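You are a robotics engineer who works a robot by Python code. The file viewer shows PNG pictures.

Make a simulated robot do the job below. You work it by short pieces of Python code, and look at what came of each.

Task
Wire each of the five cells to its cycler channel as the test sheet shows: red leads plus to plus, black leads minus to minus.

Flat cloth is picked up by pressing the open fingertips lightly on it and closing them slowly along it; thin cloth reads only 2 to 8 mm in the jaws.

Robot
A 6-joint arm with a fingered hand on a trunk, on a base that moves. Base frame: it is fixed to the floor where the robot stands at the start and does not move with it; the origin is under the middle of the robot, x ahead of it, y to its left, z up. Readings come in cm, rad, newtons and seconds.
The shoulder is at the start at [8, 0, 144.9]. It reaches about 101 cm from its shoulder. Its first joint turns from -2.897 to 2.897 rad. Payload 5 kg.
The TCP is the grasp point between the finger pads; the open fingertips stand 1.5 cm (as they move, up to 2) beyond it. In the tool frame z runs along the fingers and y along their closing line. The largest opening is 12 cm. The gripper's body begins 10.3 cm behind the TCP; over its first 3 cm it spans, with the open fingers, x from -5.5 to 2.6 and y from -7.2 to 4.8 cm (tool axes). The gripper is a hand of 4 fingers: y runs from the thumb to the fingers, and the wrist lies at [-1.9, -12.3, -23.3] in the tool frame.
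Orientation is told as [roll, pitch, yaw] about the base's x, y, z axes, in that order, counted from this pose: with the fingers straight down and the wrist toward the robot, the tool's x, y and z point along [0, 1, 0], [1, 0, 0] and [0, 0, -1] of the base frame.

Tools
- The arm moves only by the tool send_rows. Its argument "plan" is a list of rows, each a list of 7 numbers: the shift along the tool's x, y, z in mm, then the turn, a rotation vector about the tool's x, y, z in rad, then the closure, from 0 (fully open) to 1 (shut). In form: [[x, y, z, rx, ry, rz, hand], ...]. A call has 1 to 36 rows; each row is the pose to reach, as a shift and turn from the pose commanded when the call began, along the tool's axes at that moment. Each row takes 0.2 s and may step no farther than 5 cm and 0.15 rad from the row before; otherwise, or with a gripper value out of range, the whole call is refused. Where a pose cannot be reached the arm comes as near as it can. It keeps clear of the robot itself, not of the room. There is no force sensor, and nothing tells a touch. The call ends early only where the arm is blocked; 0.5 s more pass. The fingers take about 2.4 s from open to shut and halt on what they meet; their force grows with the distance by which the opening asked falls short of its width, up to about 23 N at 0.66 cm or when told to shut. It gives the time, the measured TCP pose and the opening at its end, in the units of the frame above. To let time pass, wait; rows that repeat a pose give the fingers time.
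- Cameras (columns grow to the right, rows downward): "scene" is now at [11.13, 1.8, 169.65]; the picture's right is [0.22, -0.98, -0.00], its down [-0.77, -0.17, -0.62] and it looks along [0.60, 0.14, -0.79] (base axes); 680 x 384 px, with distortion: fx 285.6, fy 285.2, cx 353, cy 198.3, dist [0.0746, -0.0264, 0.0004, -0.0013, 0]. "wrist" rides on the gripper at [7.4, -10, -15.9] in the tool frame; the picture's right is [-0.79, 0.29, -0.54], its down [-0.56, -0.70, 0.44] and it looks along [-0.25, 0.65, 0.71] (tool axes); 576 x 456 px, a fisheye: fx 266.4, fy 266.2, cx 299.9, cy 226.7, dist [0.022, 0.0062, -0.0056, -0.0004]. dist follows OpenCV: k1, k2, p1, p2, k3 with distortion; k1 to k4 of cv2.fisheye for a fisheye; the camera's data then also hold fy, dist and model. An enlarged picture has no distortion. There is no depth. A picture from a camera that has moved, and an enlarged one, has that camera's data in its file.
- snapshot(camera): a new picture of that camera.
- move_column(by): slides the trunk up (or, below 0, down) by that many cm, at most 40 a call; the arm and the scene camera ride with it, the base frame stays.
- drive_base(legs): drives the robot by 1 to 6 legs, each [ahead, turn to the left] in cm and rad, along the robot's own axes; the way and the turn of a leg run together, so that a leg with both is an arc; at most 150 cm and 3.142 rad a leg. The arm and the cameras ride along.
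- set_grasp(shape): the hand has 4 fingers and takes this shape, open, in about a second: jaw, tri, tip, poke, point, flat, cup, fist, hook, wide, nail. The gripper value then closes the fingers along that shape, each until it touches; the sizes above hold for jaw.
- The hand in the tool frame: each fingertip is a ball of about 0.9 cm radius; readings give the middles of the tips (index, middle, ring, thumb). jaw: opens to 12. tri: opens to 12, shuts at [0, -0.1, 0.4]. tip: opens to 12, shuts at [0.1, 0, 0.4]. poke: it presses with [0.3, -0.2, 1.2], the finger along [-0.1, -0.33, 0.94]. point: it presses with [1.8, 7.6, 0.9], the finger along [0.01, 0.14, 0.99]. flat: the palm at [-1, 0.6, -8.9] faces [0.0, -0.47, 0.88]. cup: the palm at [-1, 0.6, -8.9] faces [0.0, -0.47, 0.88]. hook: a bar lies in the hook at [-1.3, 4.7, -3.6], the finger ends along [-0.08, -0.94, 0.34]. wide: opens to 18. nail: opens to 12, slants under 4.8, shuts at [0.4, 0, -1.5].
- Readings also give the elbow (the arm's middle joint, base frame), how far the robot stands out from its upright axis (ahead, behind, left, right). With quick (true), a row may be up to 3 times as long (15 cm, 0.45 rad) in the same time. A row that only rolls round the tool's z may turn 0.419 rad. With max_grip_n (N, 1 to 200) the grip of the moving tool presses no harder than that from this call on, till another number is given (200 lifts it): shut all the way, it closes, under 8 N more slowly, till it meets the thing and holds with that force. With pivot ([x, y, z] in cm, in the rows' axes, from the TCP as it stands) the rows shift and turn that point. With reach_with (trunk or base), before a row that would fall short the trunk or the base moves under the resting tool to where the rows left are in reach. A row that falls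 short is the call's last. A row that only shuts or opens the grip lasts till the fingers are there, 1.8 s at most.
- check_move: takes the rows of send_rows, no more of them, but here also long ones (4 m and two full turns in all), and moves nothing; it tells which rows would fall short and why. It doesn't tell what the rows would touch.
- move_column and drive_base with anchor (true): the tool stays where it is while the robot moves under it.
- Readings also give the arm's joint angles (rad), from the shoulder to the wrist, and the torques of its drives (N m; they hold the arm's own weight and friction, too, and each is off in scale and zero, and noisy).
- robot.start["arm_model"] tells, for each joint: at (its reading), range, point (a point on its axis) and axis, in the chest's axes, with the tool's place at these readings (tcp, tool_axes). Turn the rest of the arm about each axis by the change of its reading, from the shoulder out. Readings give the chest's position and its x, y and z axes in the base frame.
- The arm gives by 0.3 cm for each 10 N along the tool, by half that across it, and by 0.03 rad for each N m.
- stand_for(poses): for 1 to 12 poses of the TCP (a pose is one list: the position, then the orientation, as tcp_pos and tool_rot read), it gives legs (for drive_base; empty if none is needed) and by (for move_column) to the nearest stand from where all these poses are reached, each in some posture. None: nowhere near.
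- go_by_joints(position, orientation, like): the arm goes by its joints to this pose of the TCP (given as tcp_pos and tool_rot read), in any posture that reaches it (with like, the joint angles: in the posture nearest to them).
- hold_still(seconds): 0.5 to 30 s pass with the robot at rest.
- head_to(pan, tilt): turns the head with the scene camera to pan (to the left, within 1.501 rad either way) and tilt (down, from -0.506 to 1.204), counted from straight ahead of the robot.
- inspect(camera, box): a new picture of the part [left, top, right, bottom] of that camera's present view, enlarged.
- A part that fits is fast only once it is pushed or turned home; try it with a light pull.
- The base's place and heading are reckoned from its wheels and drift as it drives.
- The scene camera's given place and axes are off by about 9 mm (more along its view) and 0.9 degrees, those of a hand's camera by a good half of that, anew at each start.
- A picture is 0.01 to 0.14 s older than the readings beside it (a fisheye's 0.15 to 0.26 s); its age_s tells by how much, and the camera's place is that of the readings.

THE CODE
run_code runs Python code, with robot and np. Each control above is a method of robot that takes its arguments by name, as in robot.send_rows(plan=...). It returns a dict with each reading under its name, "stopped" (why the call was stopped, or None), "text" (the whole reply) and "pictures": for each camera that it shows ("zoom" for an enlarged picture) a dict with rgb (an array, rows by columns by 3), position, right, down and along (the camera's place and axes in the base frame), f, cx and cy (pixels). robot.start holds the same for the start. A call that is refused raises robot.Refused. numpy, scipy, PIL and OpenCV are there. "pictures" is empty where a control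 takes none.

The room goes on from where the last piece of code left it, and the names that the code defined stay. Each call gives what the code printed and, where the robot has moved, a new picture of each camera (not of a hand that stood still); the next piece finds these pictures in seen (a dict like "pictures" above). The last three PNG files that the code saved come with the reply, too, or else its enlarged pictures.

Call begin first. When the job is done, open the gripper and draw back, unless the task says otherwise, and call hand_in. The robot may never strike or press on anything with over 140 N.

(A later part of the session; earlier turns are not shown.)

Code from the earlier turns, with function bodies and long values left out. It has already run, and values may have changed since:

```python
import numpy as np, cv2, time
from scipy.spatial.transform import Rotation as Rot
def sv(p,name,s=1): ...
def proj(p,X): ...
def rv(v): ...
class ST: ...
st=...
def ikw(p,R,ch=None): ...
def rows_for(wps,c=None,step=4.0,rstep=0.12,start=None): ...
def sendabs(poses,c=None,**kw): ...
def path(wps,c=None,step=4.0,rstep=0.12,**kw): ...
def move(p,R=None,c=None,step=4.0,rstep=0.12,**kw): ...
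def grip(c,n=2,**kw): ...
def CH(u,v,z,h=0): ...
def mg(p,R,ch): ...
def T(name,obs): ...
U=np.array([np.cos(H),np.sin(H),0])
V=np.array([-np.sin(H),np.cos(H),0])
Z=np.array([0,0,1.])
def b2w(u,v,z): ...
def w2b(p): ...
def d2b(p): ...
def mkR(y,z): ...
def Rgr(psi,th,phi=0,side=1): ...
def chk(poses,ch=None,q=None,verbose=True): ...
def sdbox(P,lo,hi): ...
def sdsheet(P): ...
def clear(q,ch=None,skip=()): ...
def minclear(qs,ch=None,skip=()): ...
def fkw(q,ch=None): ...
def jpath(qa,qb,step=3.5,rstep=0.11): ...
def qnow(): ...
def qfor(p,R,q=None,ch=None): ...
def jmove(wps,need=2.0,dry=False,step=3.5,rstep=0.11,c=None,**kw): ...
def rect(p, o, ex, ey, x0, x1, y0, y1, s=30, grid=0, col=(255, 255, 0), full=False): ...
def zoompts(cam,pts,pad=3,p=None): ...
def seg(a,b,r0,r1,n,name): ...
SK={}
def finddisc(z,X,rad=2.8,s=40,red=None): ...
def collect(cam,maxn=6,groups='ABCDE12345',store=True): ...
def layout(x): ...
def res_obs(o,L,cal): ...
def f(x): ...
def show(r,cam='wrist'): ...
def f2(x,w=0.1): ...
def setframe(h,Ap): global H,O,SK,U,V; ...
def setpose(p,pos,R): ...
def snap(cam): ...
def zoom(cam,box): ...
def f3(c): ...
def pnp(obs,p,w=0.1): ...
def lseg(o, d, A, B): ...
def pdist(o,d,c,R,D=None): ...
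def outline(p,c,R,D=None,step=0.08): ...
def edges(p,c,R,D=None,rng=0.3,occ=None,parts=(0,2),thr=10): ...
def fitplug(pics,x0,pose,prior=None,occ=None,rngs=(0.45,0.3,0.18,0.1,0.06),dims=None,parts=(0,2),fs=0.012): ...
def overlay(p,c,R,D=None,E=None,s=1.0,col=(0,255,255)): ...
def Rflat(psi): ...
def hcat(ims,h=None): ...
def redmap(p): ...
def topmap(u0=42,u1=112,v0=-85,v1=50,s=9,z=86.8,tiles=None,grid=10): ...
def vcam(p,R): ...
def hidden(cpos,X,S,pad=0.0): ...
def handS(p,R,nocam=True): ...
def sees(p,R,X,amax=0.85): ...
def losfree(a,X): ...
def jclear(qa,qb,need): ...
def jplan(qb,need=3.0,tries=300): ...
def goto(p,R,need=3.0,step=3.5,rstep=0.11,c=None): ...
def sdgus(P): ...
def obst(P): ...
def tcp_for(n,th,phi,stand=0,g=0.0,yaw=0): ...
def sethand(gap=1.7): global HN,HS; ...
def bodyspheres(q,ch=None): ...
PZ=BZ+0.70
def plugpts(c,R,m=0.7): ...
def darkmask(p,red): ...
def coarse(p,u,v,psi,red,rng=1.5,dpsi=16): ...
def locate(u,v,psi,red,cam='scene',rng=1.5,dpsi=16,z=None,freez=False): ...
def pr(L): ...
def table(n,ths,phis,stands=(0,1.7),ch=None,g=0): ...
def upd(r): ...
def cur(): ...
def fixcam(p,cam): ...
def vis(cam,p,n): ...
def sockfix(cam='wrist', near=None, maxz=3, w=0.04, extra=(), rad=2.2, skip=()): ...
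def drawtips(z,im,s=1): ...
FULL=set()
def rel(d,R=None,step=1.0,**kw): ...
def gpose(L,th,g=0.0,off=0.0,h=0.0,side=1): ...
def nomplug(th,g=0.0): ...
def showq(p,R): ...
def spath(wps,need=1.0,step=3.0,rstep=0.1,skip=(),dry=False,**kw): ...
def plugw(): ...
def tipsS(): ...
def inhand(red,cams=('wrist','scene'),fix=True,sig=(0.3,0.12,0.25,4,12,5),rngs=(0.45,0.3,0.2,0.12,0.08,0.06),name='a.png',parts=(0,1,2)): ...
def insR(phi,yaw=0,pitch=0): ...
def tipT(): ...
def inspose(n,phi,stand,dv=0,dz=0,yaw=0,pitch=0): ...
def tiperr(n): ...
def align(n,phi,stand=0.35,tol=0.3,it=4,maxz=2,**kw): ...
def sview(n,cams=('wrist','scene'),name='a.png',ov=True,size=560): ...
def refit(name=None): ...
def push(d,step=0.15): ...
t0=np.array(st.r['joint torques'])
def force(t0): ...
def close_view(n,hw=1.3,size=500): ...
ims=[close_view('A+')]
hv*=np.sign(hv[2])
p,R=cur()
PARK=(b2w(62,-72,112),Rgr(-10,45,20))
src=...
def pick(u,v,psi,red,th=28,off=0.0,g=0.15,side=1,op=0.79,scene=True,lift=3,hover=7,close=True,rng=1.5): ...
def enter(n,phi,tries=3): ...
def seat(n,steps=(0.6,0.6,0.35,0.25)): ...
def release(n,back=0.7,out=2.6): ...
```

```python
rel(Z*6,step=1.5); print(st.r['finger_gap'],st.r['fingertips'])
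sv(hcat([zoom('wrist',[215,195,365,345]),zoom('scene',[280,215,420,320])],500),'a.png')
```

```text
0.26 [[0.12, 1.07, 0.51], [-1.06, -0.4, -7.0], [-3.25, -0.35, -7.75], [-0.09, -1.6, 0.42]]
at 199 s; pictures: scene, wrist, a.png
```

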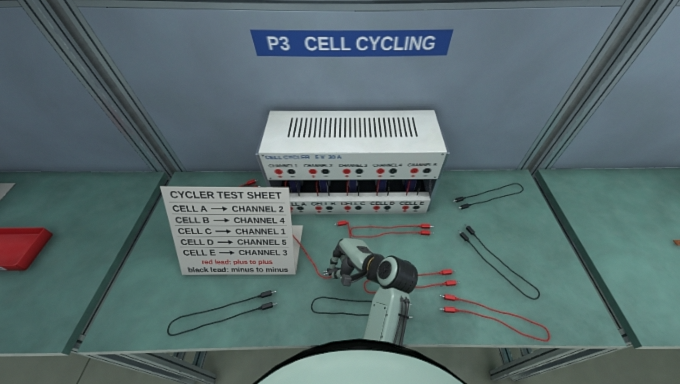

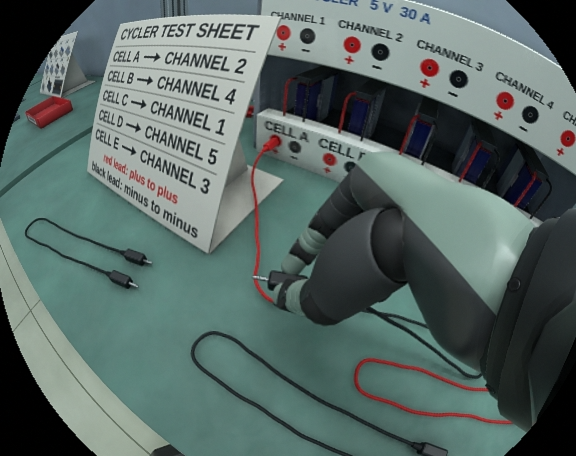

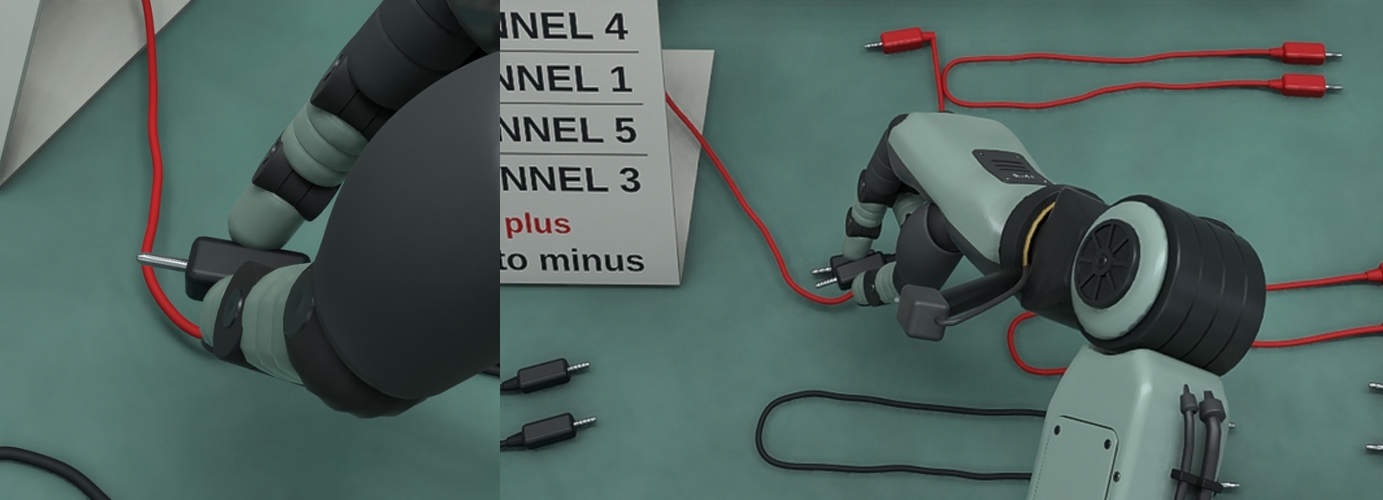

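```python
p,R=cur()
wps=[(b2w(76,-10,98),Rgr(85,29,10)),(b2w(81,-10,98),Rgr(0,29,90))]
spath(wps)
inhand(False,sig=(0.3,0.12,0.25,4,12,8))
```

```text
fix [(6, [0.3, 0.3, 0.2], 0.02), (4, [1.4, 0.3, -1.1], 0.02)]
inhand c [-0.154 -0.348  1.018] th 29.9 yaw -8.9 roll 0.4 tip [ 2.407 -0.813  2.489] [71, 85] inl 0.76
at 205 s; pictures: scene, wrist, a.png
```

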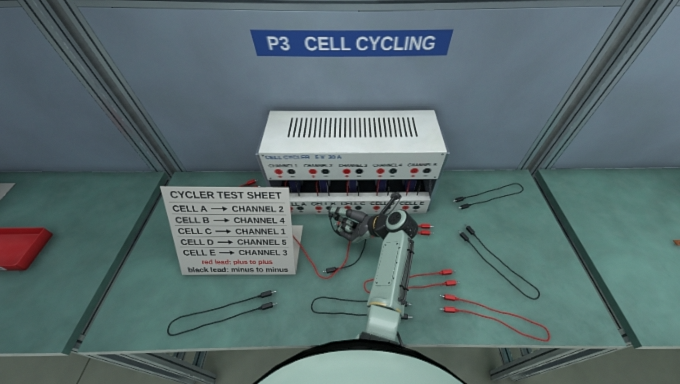

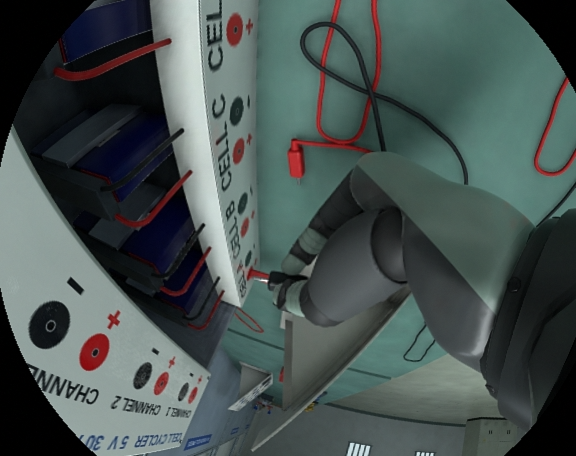

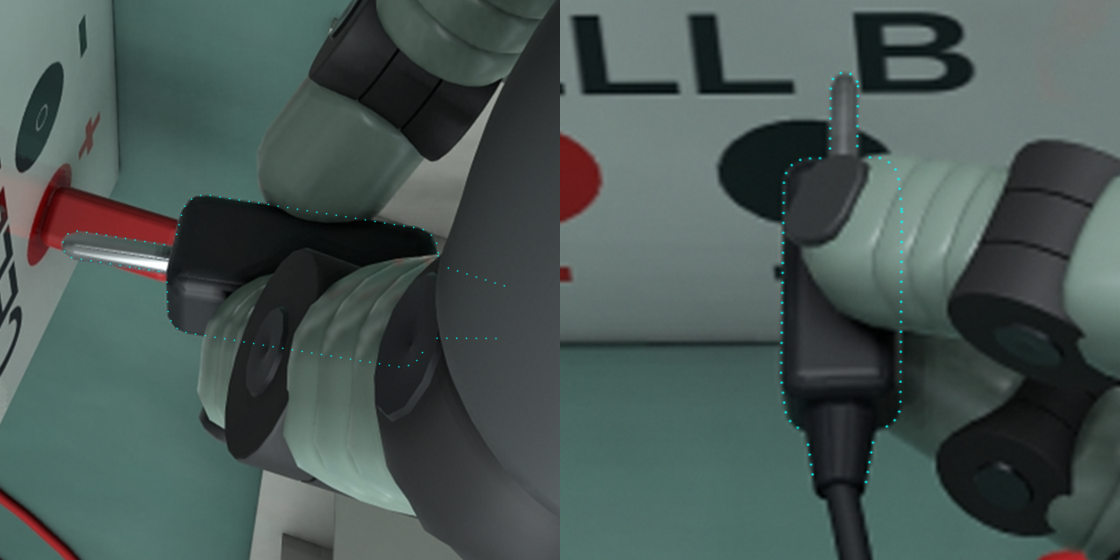

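```python
for phi in (45,50,55):
    for stand in (0.5,-1.6):
        q,m=qfor(*inspose('A-',phi,stand)); print(phi,stand,round(m,2),clear(q))
spath([inspose('B+',52,1.5,dv=-2,dz=2.5),inspose('A-',52,0.7,dv=-0.5,dz=0.2)],need=0.5,step=2)
print(enter('A-',52)); sv(hcat([st.ims[0],close_view('A-',size=560)]),'a.png')
```

```text
45 0.5 0.63 {'bench': (1.9, 'tips'), 'cycler': (2.6, 'tips'), 'wall': (25.1, 'tips'), 'sheet': (-0.4, 'flange'), 'strut': (5.5, 'tips')}
45 -1.6 0.66 {'bench': (2.1, 'tips'), 'cycler': (0.5, 'tips'), 'wall': (23.0, 'tips'), 'sheet': (-0.4, 'flange'), 'strut': (6.6, 'ring')}
50 0.5 0.65 {'bench': (1.7, 'tips'), 'cycler': (2.6, 'tips'), 'wall': (25.1, 'tips'), 'sheet': (1.0, 'flange'), 'strut': (5.6, 'tips')}
50 -1.6 0.69 {'bench': (1.9, 'tips'), 'cycler': (0.5, 'tips'), 'wall': (23.0, 'tips'), 'sheet': (0.8, 'wrist'), 'strut': (6.8, 'ring')}
55 0.5 0.68 {'bench': (1.6, 'tips'), 'cycler': (2.6, 'tips'), 'wall': (25.1, 'tips'), 'sheet': (2.2, 'palm'), 'strut': (5.7, 'tips')}
55 -1.6 0.72 {'bench': (1.8, 'tips'), 'cycler': (0.5, 'tips'), 'wall': (23.0, 'tips'), 'sheet': (2.1, 'wrist'), 'strut': (6.9, 'ring')}
fix []
inhand c [-0.157 -0.299  1.156] th 29.7 yaw -10.9 roll -2.0 tip [ 2.392 -0.866  2.613] [72] inl 0.68
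  tip err mm [-6.57 -6.3   2.02] ang [0.9 1.6] ['A-', 'B+', 'B-'] rms 0.02
  tip err mm [-1.88  0.26 -0.99] ang [-0.1  0.1] ['B-', 'C+', 'C-'] rms 0.03
  tip err mm [-1.99 -0.12 -0.76] ang [-0.1  0.1] ['B-', 'C+', 'C-'] rms 0.02
  tip err mm [-3.03 -0.12  0.18] ang [-0.1  0.1] ['A-', 'B-'] rms 0.00
fix []
inhand c [-0.158 -0.251  1.166] th 35.2 yaw -7.6 roll -1.6 tip [ 2.262 -0.648  2.877] [66] inl 0.88
entered [ 1.373  0.564 -2.981] [ 2.278 -5.922] F [-0.046 -0.847  1.544] shift [-1.299  2.183  2.639]
fix []
inhand c [-0.113 -0.263  1.183] th 29.6 yaw -8.1 roll -0.9 tip [ 2.46  -0.686  2.645] [64] inl 0.82
  tip err mm [-1.42 -1.75 -0.68] ang [-1.9 -1.9] ['B-', 'C+', 'C-'] rms 0.03
  tip err mm [-3.78  1.24 -0.98] ang [ 0.1 -0.5] ['A-', 'B+', 'B-'] rms 0.02
  tip err mm [-3.42  0.29 -0.42] ang [ 0.1 -0.6] ['B-', 'C+', 'C-'] rms 0.01
  tip err mm [-1.33 -0.59  1.62] ang [ 0.1 -0.5] ['B-', 'C+', 'C-'] rms 0.02
  tip err mm [-2.07 -0.42  0.55] ang [ 0.1 -0.5] ['A-', 'B-'] rms 0.00
  tip err mm [-2.53 -0.42  0.03] ang [ 0.1 -0.4] ['A-', 'B-'] rms 0.00
fix []
inhand c [-0.205 -0.259  1.166] th 33.3 yaw -7.0 roll -1.4 tip [ 2.275 -0.623  2.797] [65] inl 0.88
entered [ 1.703  1.32  -2.564] [ 2.289 -3.724] F [ 0.683  1.657 -0.454] shift [-1.857  0.629  1.515]
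fix []
inhand c [-0.201 -0.254  1.191] th 30.7 yaw -8.2 roll -1.1 tip [ 2.343 -0.683  2.702] [63] inl 0.81
  tip err mm [-3.58  1.38 -0.53] ang [ 1.  -1.1] ['A-', 'B+', 'B-'] rms 0.03
  tip err mm [-3.3  -0.12 -1.47] ang [ 0.3 -0. ] ['A-', 'B+', 'B-'] rms 0.01
  tip err mm [-2.13 -0.2   0.84] ang [ 0.  -0.1] ['B+', 'B-', 'C+', 'C-'] rms 0.02
  tip err mm [-2.08 -0.19 -0.45] ang [ 0.  -0.1] ['A-', 'B+', 'B-'] rms 0.02
  tip err mm [-2.13 -0.14  0.3 ] ang [0.1 0. ] ['B+', 'B-', 'C+', 'C-'] rms 0.02
fix []
inhand c [-0.271 -0.239  1.177] th 32.1 yaw -10.8 roll -1.9 tip [ 2.217 -0.801  2.739] [72] inl 0.84
entered [0.358 1.333 0.542] [2.715 1.043] F [2.201 0.021 1.061] shift [-1.266 -1.18   0.364]
False
at 224 s; pictures: scene, wrist, a.png
```

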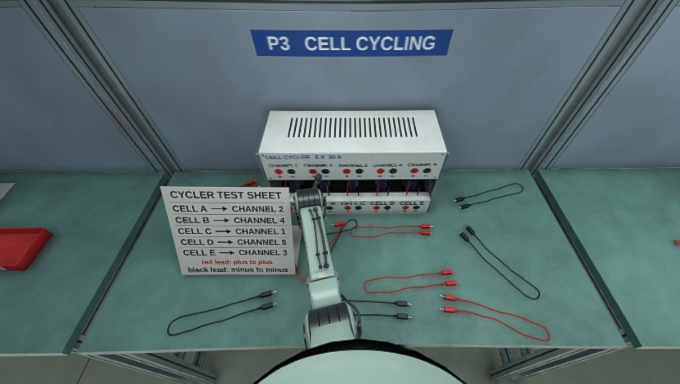

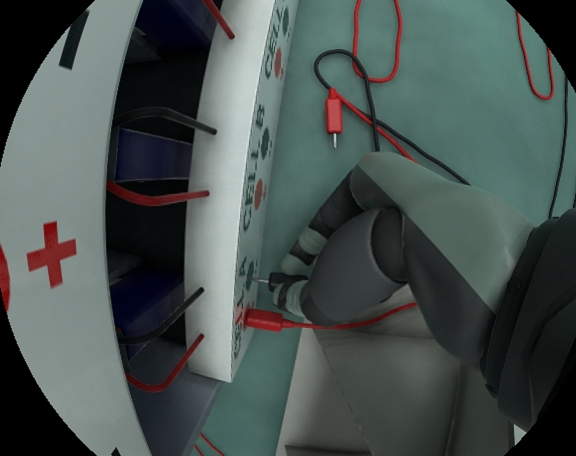

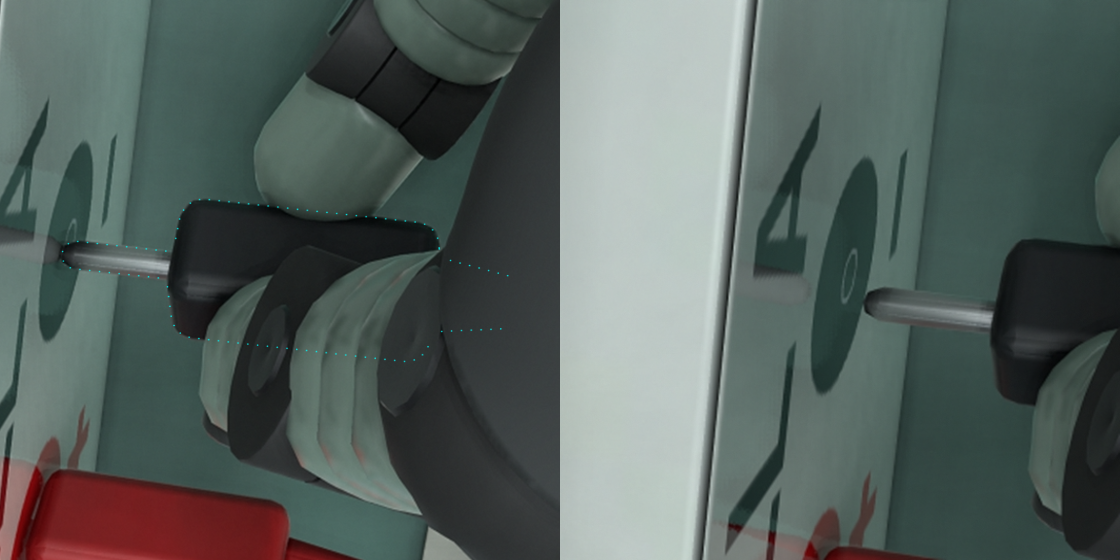

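```python
p,R=cur(); spath([(p-U*1.5-V*2+Z*1.5,R),(b2w(82,-8,97),Rgr(0,29,90))],need=0.5,step=2)
inhand(False,sig=(0.3,0.2,0.3,4,12,8)); print(st.r['fingertips'],st.r['finger_gap']); i2=st.ims; pl2=st.pl
refit(); st.pl=pl2; sv(hcat(i2+st.ims),'a.png')
```

```text
fix [(6, [0.0, -1.1, 0.6], 0.02), (4, [1.4, -0.1, -1.1], 0.02)]
inhand c [-0.174 -0.312  1.105] th 31.1 yaw -6.8 roll 0.1 tip [ 2.367 -0.666  2.64 ] [72, 96] inl 0.84
[[0.19, 1.1, 0.62], [-1.06, -0.4, -7.0], [-3.25, -0.35, -7.75], [-0.06, -1.58, 0.36]] 0.24
fix []
inhand c [-0.178 -0.319  1.097] th 30.2 yaw -7.3 roll 0.1 tip [ 2.384 -0.699  2.59 ] [72] inl 0.73
at 226 s; pictures: scene, wrist, a.png
```

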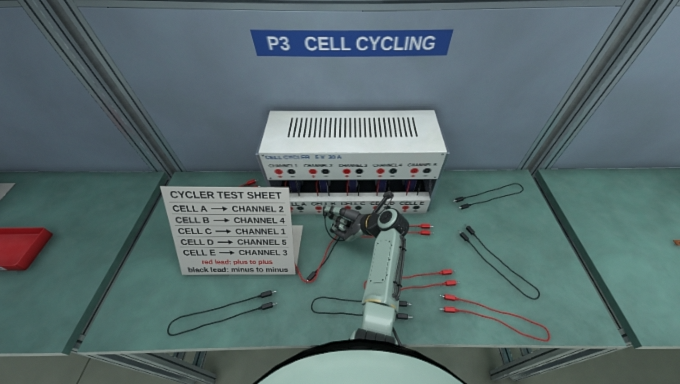

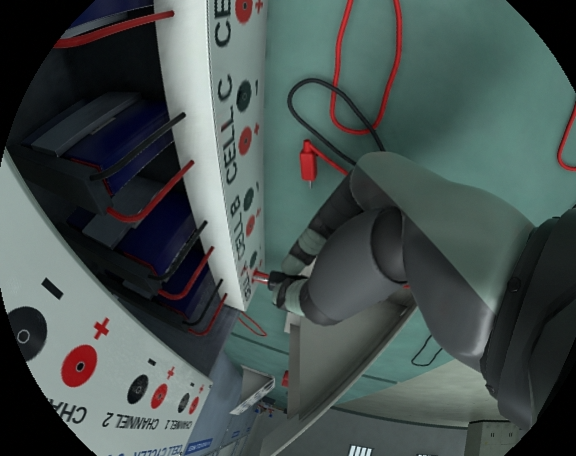

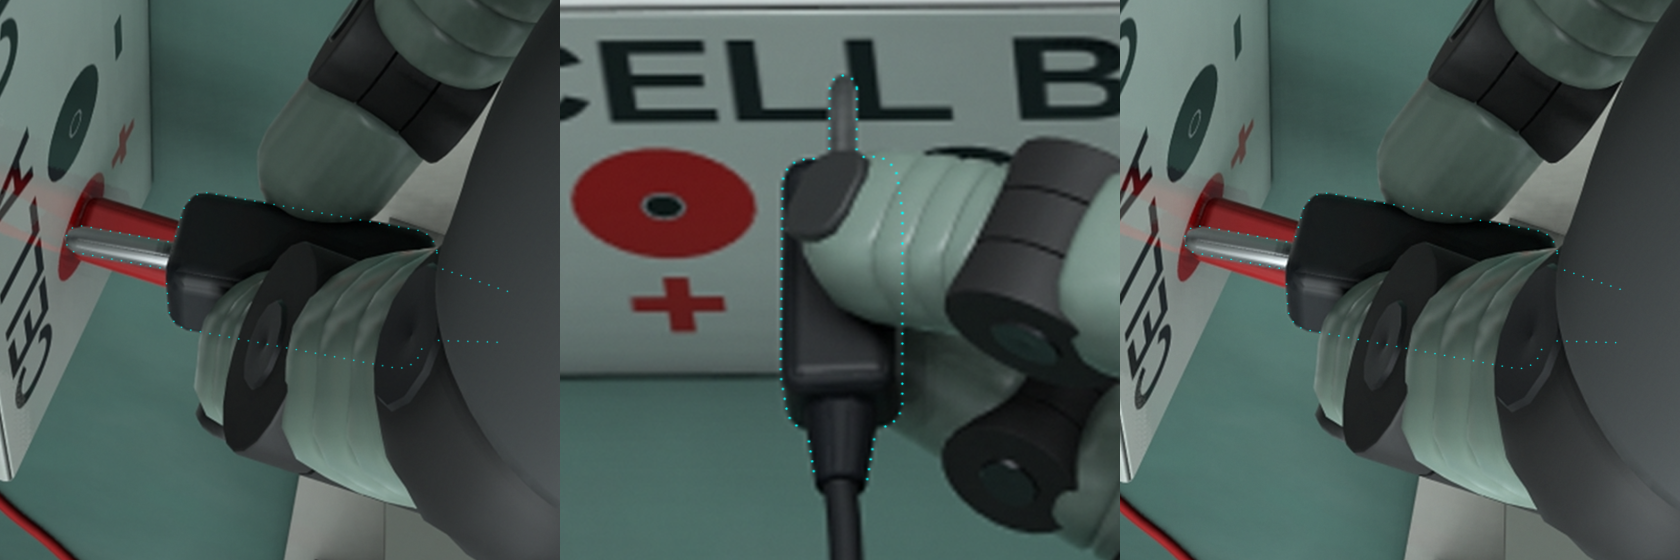

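```python
src='''
def refit(parts=(0,1,2),rngs=(0.25,0.14,0.1,0.06),quiet=False):
    c0,R0_=plugw(); z=zoompts('wrist',plugpts(c0,R0_,0.5),pad=1); d=c0-z['position']; d/=np.linalg.norm(d)
    e1=R0_[:,0]-d*(d@R0_[:,0]); e1/=np.linalg.norm(e1); e2=np.cross(d,e1)
    pose=lambda x:(c0+e1*x[0]+e2*x[1],rv(d*x[2]/3)@R0_@rv([x[3]/3,0,0]))
    x,inf=fitplug([z],np.zeros(4),pose,prior=lambda x:x/np.array([0.15,0.1,0.15,0.05])*0.012,occ=tipsS(),rngs=rngs,parts=parts)
    c,Rp=pose(x); p,R=cur(); t0=tipT().copy(); st.pl=(R.T@(c-p),R.T@Rp)
    if not quiet: print('  refit x mm',np.round(x[:3]*10,2),'tip shift',np.round((tipT()-t0)*10,2),inf['n'],'inl %.2f'%inf['inl'])
    im=overlay(z,c,Rp,s=2); uv=proj(z,np.array(plugpts(c,Rp,0.4)))*2; m=(uv.min(0)+uv.max(0))/2; hw=(uv.max(0)-uv.min(0)).max()/2
    st.ims=[cv2.resize(cv2.getRectSubPix(im,(int(2*hw),int(2*hw)),tuple(m)),(560,560),interpolation=cv2.INTER_AREA)]
def align(n,phi,stand=0.2,tol=0.45,it=6,maxz=2,ang=(0,0)):
    for k in range(it+1):
        s=sockfix(maxz=maxz); 
        if k<=1: refit()
        e,a=tiperr(n); print('  tip err mm',np.round(e,2),'ang',np.round(a,1),''.join(s['n']),'rms %.2f'%s['rms'])
        if k==it or (k>0 and np.hypot(e[1],e[2])<tol*(1+0.12*k) and e[0]>-stand*10-1.6 and np.abs(a-ang).max()<1.6): break
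        p,R=inspose(n,phi,stand,yaw=ang[0],pitch=ang[1])
        if k>0 and Rot.from_matrix(R.T@cur()[1]).magnitude()<0.025:
            R=cur()[1]; pc=cur()[0]; p=pc+(SK[n]-U*stand-R@tipT()-pc)*(1 if k<2 else 0.75)
        path([(p-U*0.5,R),(p-U*0.5,R),(p-U*0.25,R),(p-U*0.1,R),(p,R)],step=1.0)
    return e
def enter(n,phi,**kw):
    e=align(n,phi,**kw); st.t0=np.array(st.r['joint torques']); i0=close_view(n,size=480)
    push(0.4-e[0]/10); sockfix(maxz=2); pl=st.pl; refit(parts=(0,2)); e,a=tiperr(n); F=force(st.t0); print('entered',e,a,'F',F); st.pl=pl
    sv(hcat([i0,close_view(n,size=480)]),'a.png'); return e
'''
open('lib10.py','w').write(src); exec(src)
spath([inspose('B+',53,1.5,dv=0,dz=2.5),inspose('A-',53,0.7,dv=-0.2,dz=0.1)],need=0.5,step=2)
enter('A-',53)
```

```text
refit x mm [-0.24 -0.18 -0.54] tip shift [-0.46 -0.59  0.15] [66] inl 0.76
  tip err mm [-6.68 -1.88  1.26] ang [0.6 0. ] A-B+B- rms 0.03
  refit x mm [-0.    0.   -0.07] tip shift [-0.03 -0.05  0.02] [65] inl 0.82
  tip err mm [-3.3  -0.16 -0.67] ang [ 0.3 -0.1] A-B+B- rms 0.01
  tip err mm [-2.81  0.06  0.84] ang [ 0.3 -0.1] B+B-C+ rms 0.02
  tip err mm [-2.11  0.31 -0.26] ang [ 0.3 -0.1] B+B-C+ rms 0.01
  refit x mm [-0.52  0.23 -0.28] tip shift [-0.47  0.05 -0.22] [35] inl 1.00
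entered [ 3.546  0.151 -0.716] [0.764 0.096] F [ 3.006  1.137 -0.155]
at 234 s; pictures: scene, wrist, a.png
```

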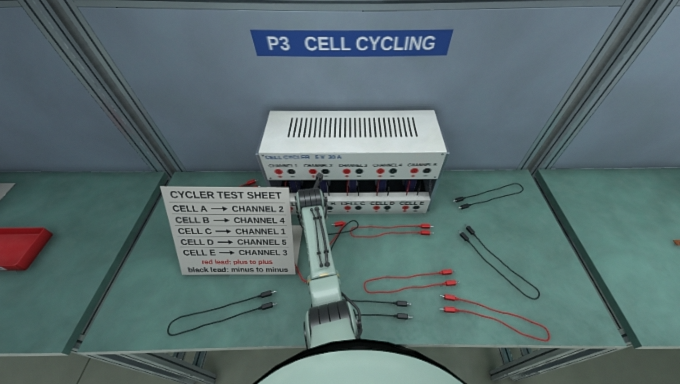

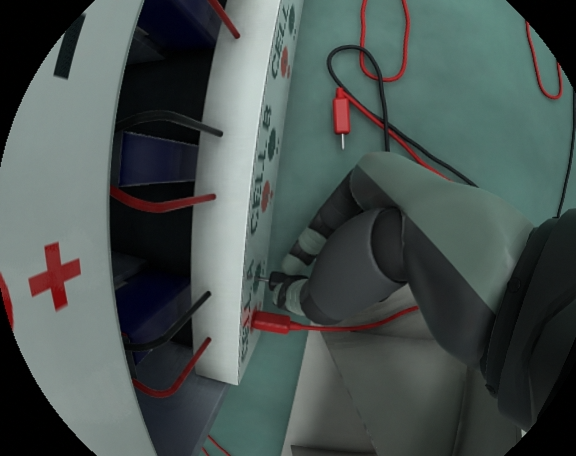

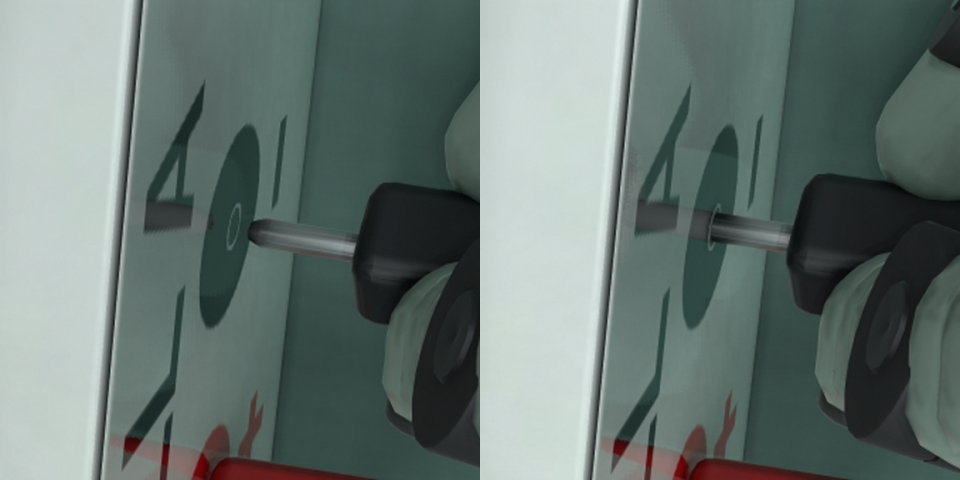

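```python
sv(hcat(seat('A-',(0.55,0.5,0.35,0.3))),'a.png'); print(st.r['fingertips'])
```

```text
push 0.55 [10.23   0.032 -0.426] [ 4.093  1.004 -0.011]
push 0.5 [10.524 -0.964 -0.795] [12.736  2.583 -0.977]
push 0.35 [10.655  0.043 -1.179] [18.444  2.384 -3.835]
push 0.3 [15.676  0.089 -0.218] [16.653  1.614 -2.843]
[[0.2, 1.07, 0.61], [-1.06, -0.4, -7.0], [-3.25, -0.35, -7.75], [-0.64, -1.38, 0.18]]
at 238 s; pictures: scene, wrist, a.png
```

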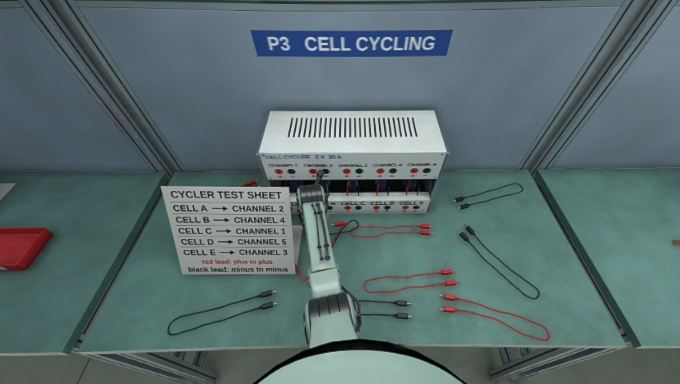

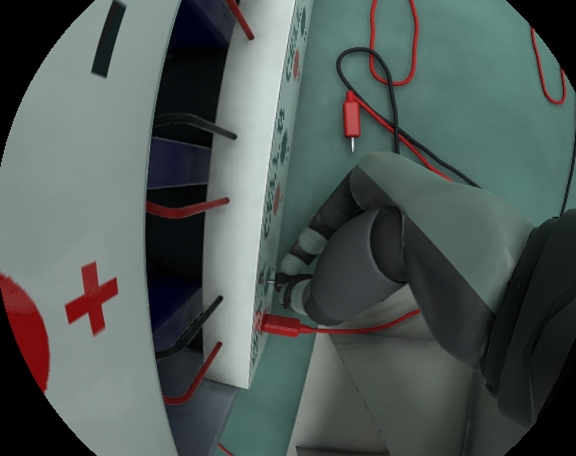

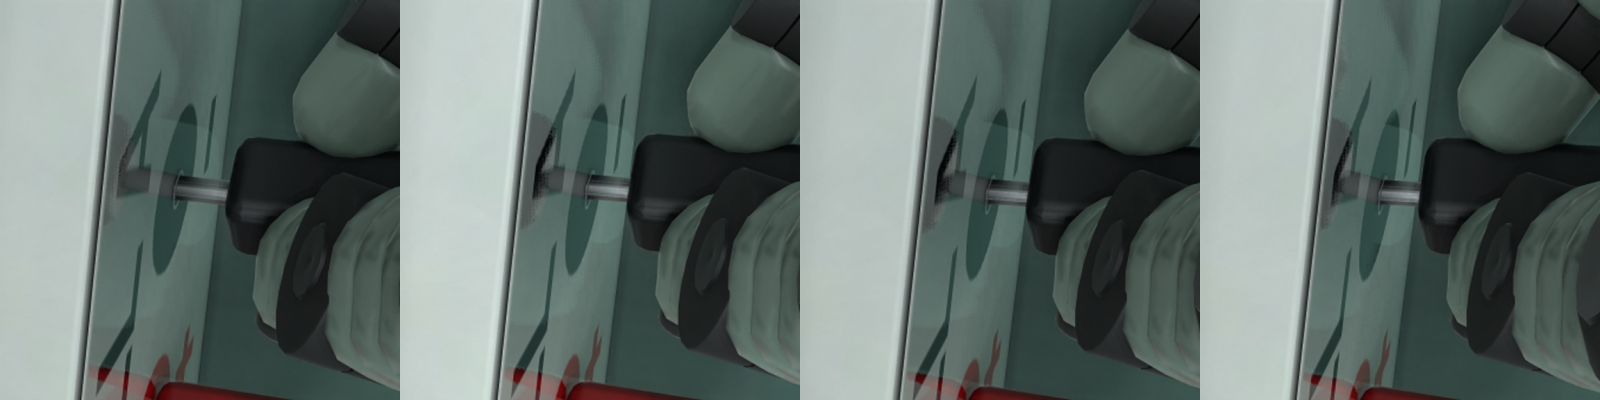

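```python
push(-0.6); print(force(st.t0)); push(-0.4); print(force(st.t0),st.r['fingertips']); ims=[close_view('A-',size=450)]
grip(0.8); sethand(2.4); print(force(st.t0),st.r['fingertips']); print(sockfix(maxz=2))
def fitsock(n,depth=0.8,roll=50,red=False,cams=('wrist',)):
    # plug standing in socket n: depth, two tilts, roll
    def pose(x):
        R=rv(Z*x[1]/3)@rv(-V*x[2]/3)@rv(U*x[3]/3)@Rflat(0); return SK[n]-R[:,0]*(2.99-x[0]),R
    x0=np.array([depth,0,0,np.radians(roll)*3]); c,R=pose(x0); zs=[zoompts(cm,plugpts(c,R,0.5),pad=1) for cm in cams]
    x,inf=fitplug(zs,x0,pose,prior=lambda x:(x-x0)/np.array([0.5,0.2,0.2,0.5])*0.012,occ=tipsS(),rngs=(0.45,0.3,0.2,0.12,0.08,0.06))
    c,R=pose(x); print(n,'depth mm %.1f yaw %.1f pitch %.1f roll %.1f'%(x[0]*10,*np.degrees(x[1:]/3)),inf['n'],'inl %.2f'%inf['inl'])
    return x,c,R,[overlay(z,c,R) for z in zs]
x,c,Rp,im=fitsock('A-',0.8,53); sv(hcat(ims+im,560),'a.png')
```

```text
[ 8.468  1.817 -1.531]
[ 3.544  2.942 -2.319] [[0.27, 1.06, 0.57], [-1.06, -0.4, -7.0], [-3.25, -0.35, -7.75], [-0.46, -1.41, 0.31]]
[-0.065  0.087 -0.535] [[0.13, 2.03, 0.43], [-1.08, -0.6, -5.7], [-3.32, -0.75, -6.63], [0.05, -2.16, 0.26]]
{'n': ['B-', 'C+', 'C-'], 'd': array([ 0.575, -1.156,  0.57 ]), 'rms': 0.021505031471383627, 'rot': array([-0.008, -0.038,  0.035])}
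A- depth mm 8.2 yaw -0.7 pitch 8.1 roll 45.5 [47] inl 0.94
at 242 s; pictures: scene, wrist, a.png
```

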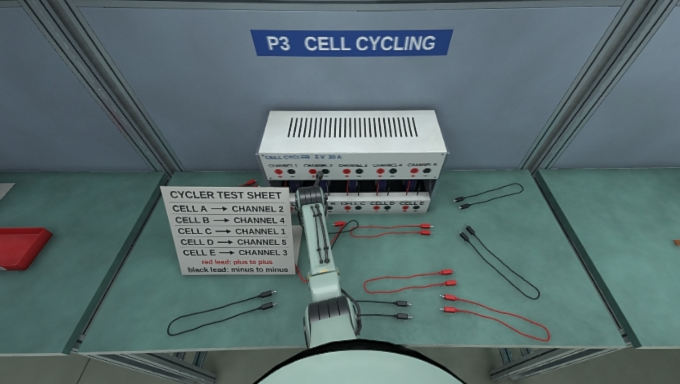

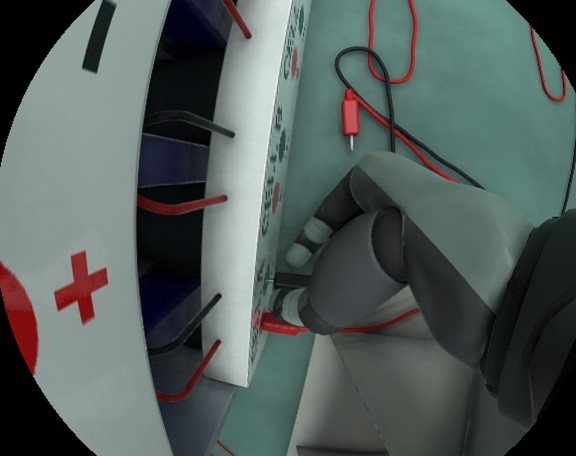

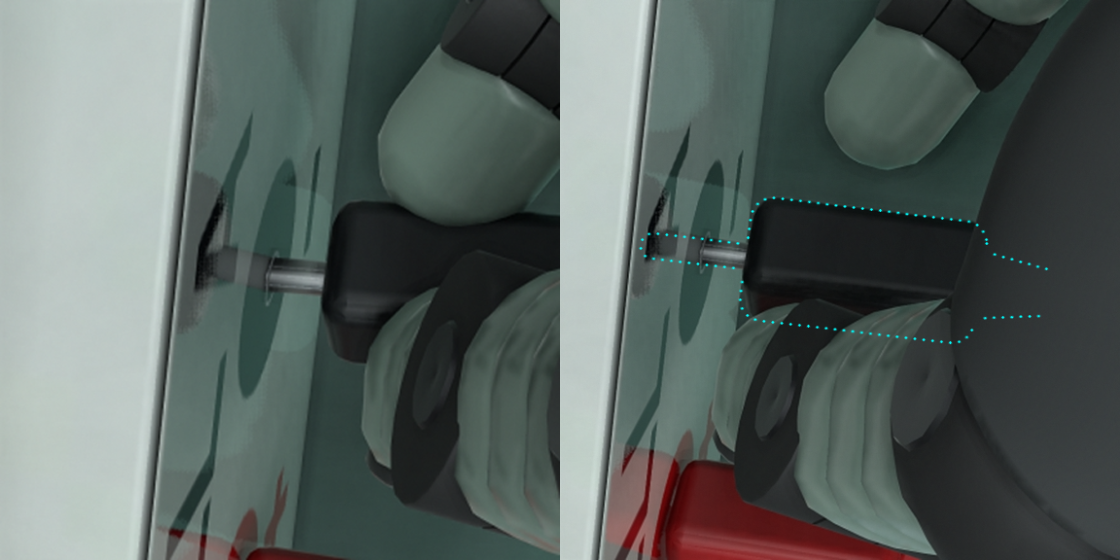

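```python
PIN0=np.array([0.03,-0.2,0.45])   # pinch point in the camera-tied tool frame
def regrip(n,x,c,Rp,th,phi,g=0.7):
    R=Rgr(0,th,phi); pt=c-Rp[:,0]*g
    for k in range(2):
        p=pt-R@PIN0
        if k and np.linalg.norm(p-cur()[0])<0.1: break
        spath([(p,R)],need=0.1,step=0.5); sockfix(maxz=2)
    print('regrip err',d2b(cur()[0]-p)*10)
    grip(1.0); sethand(1.4); sockfix(maxz=2); p,R=cur(); print(st.r['fingertips'])
    st.t0=np.array(st.r['joint torques']); return g
g=regrip('A-',x,c,Rp,29,50)
x,c,Rp,im0=fitsock('A-',0.8,50); p,R=cur(); print('plug centre in tool',R.T@(c-p))
def pincherr(n):
    p,R=cur(); return d2b(p+R@PIN0-SK[n])*10
for k in range(2):
    e=pincherr('A-'); print('pinch',e); rel(-(V*e[1]+Z*e[2])/10); sockfix(maxz=2)
print('pinch',pincherr('A-')); x,c,Rp,im1=fitsock('A-',0.8,50)
sv(hcat(im0+im1),'a.png')
```

```text
regrip err [-0.962  1.048  0.913]
[[0.19, 1.06, 0.58], [-1.13, -0.4, -6.46], [-3.33, -0.65, -7.39], [-0.03, -1.48, 0.34]]
A- depth mm 7.3 yaw 1.4 pitch 1.6 roll 46.9 [75] inl 0.93
plug centre in tool [ 0.813 -0.38   0.489]
pinch [-29.616   0.821  -4.234]
pinch [-29.67    1.044  -1.66 ]
pinch [-29.939   0.754  -0.676]
A- depth mm 7.4 yaw 2.3 pitch -4.8 roll 50.6 [73] inl 0.86
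at 246 s; pictures: scene, wrist, a.png
```

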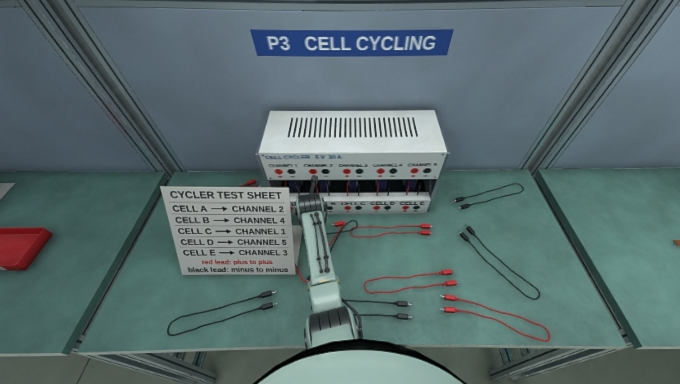

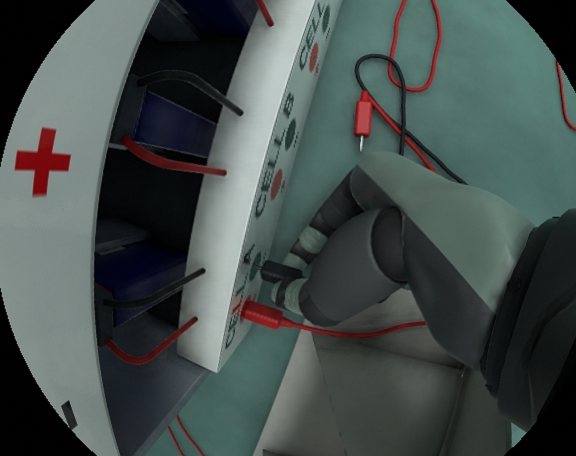

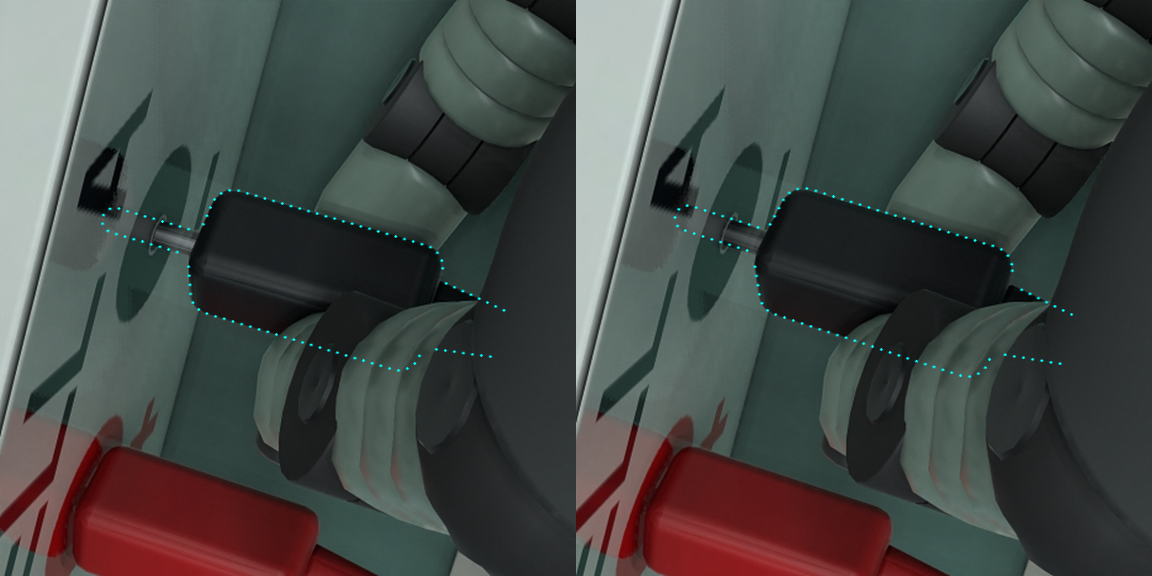

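```python
def drive_home(n,x,steps,lever=2.9,gain=0.7,red=False):
    ims=[]
    for d in steps:
        lat=V*(x[1]/3*lever)+Z*(x[2]/3*lever); lat*=gain
        if np.linalg.norm(lat)>0.2: lat*=0.2/np.linalg.norm(lat)
        rel(U*d+lat,step=0.15); s=sockfix(maxz=2); x,c,Rp,im=fitsock(n,x[0]+d*0.5,np.degrees(x[3]/3)); ims+=im
        print('   push',d,'lat',np.round(d2b(lat)[1:]*10,1),'F',np.round(force(st.t0),1),len(s['n']),st.r['fingertips'][0],st.r['fingertips'][3])
    return x,ims
x,ims=drive_home('A-',x,(0.0,0.4,0.4,0.35))
sv(hcat(ims,420),'a.png')
```

```text
A- depth mm 7.4 yaw 3.2 pitch -4.6 roll 49.0 [71] inl 0.96
   push 0.0 lat [ 0.8 -1.7] F [ 5.9  0.6 -0.4] 4 [0.2, 1.07, 0.67] [0.13, -1.51, 0.28]
A- depth mm 7.6 yaw 2.5 pitch -1.4 roll 47.9 [73] inl 0.95
   push 0.4 lat [ 1.1 -1.6] F [7.2 0.2 0.8] 3 [0.2, 1.07, 0.67] [0.03, -1.43, 0.32]
A- depth mm 9.5 yaw 1.3 pitch 4.1 roll 45.1 [74] inl 0.85
   push 0.4 lat [ 0.9 -0.5] F [12.8  1.  -0.7] 2 [0.2, 1.07, 0.67] [-0.11, -1.5, 0.29]
A- depth mm 11.9 yaw 0.9 pitch 1.6 roll 46.4 [75] inl 0.88
   push 0.35 lat [0.5 1.5] F [10.2  0.5  3.1] 2 [0.27, 1.25, 0.67] [-0.11, -1.5, 0.29]
at 249 s; pictures: scene, wrist, a.png
```

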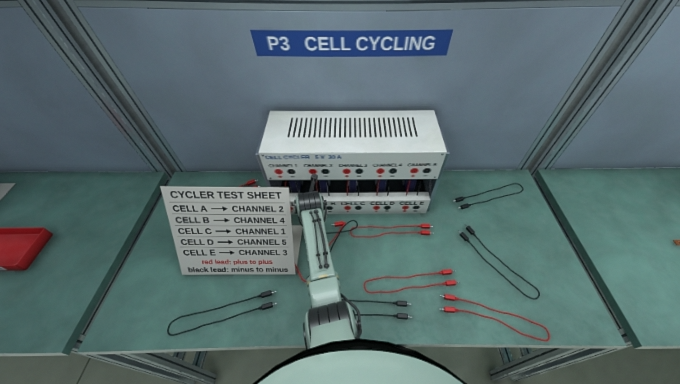

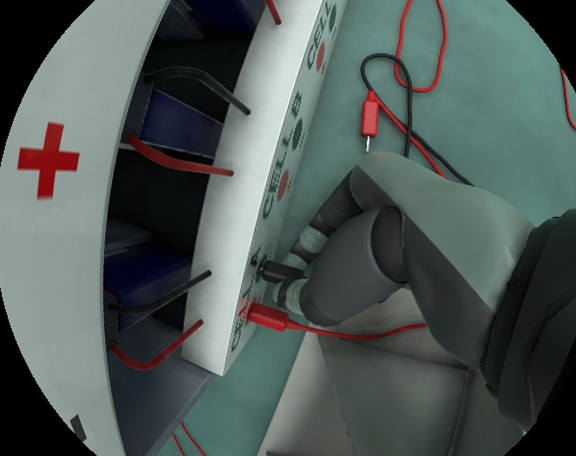

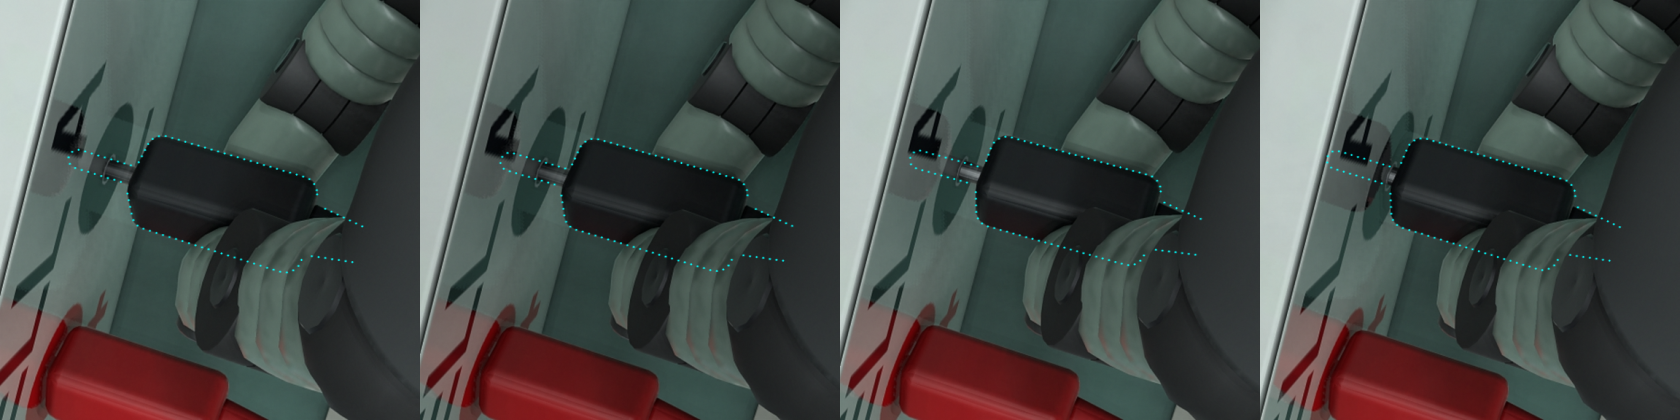

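```python
x,ims=drive_home('A-',x,(0.3,0.25,0.2),gain=0.4)
sv(hcat(ims+[close_view('A-',size=420)],420),'a.png')
```

```text
A- depth mm 16.3 yaw -2.8 pitch 12.9 roll 48.2 [73] inl 0.85
   push 0.3 lat [0.2 0.3] F [15.6  1.5  0.7] 2 [0.27, 1.25, 0.67] [-0.11, -1.5, 0.29]
A- depth mm 16.2 yaw -3.4 pitch 14.5 roll 48.7 [74] inl 0.88
   push 0.25 lat [-0.4  2. ] F [15.6  0.7  4. ] 3 [0.27, 1.25, 0.67] [-0.19, -1.46, 0.24]
A- depth mm 16.1 yaw -2.9 pitch 13.0 roll 48.5 [69] inl 0.86
   push 0.2 lat [-0.5  1.9] F [18.1  1.   4.2] 3 [0.27, 1.34, 0.63] [-0.35, -1.44, 0.28]
at 251 s; pictures: scene, wrist, a.png
```

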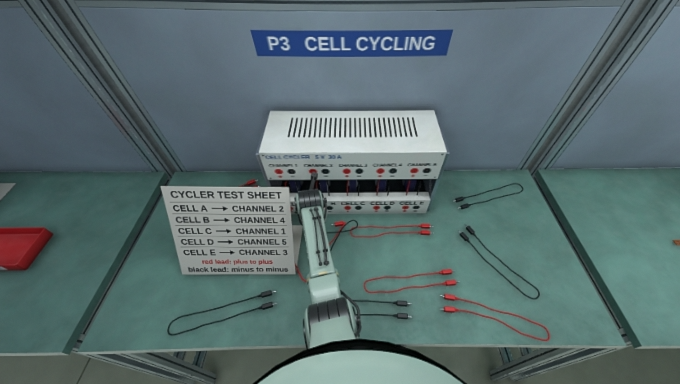

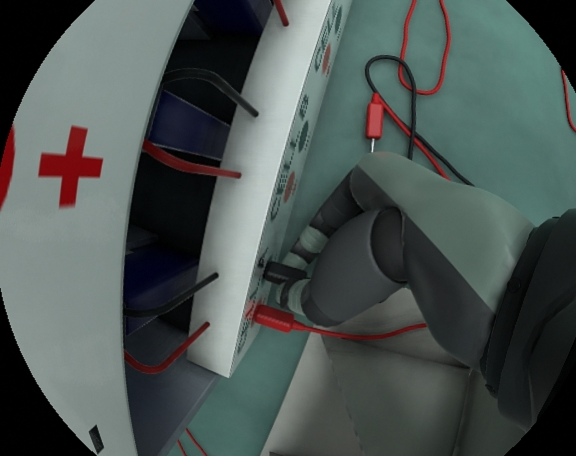

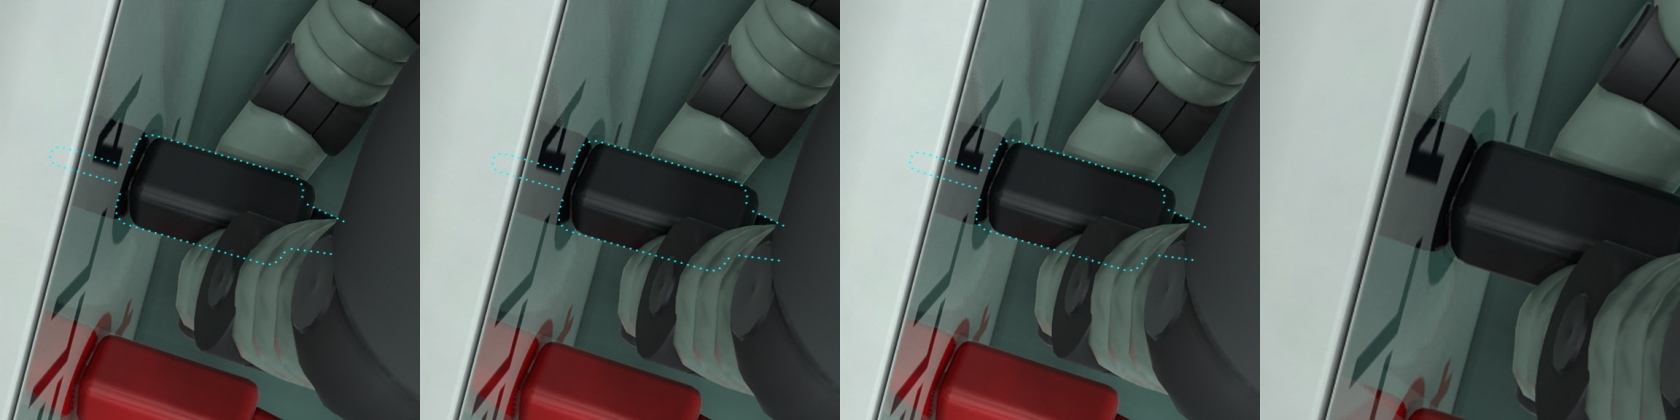

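```python
rel(V*0.09-Z*0.39-U*0.2,step=0.15); print(force(st.t0))
ims=release('A-',back=0.7)
p,R=cur(); spath([(p-U*3-V*3+Z*4,R)],need=1); sockfix(maxz=2)
z=zoompts('wrist',[SK[n]+V*a+Z*b-U*c for n in('A+','A-') for a in(-1.5,1.5) for b in(-1.5,1.5) for c in(0,4.5)]); ims.append(z['rgb'])
sv(hcat(ims,480),'a.png')
goto(*PARK,need=5); sv(topmap(42,100,-75,40,10),'b.png')
```

```text
[16.558  3.713 -1.317]
unloaded [ 7.563  3.845 -0.921]
pull [0.322 2.957 1.496]
at 263 s; pictures: scene, wrist, a.png, b.png
```

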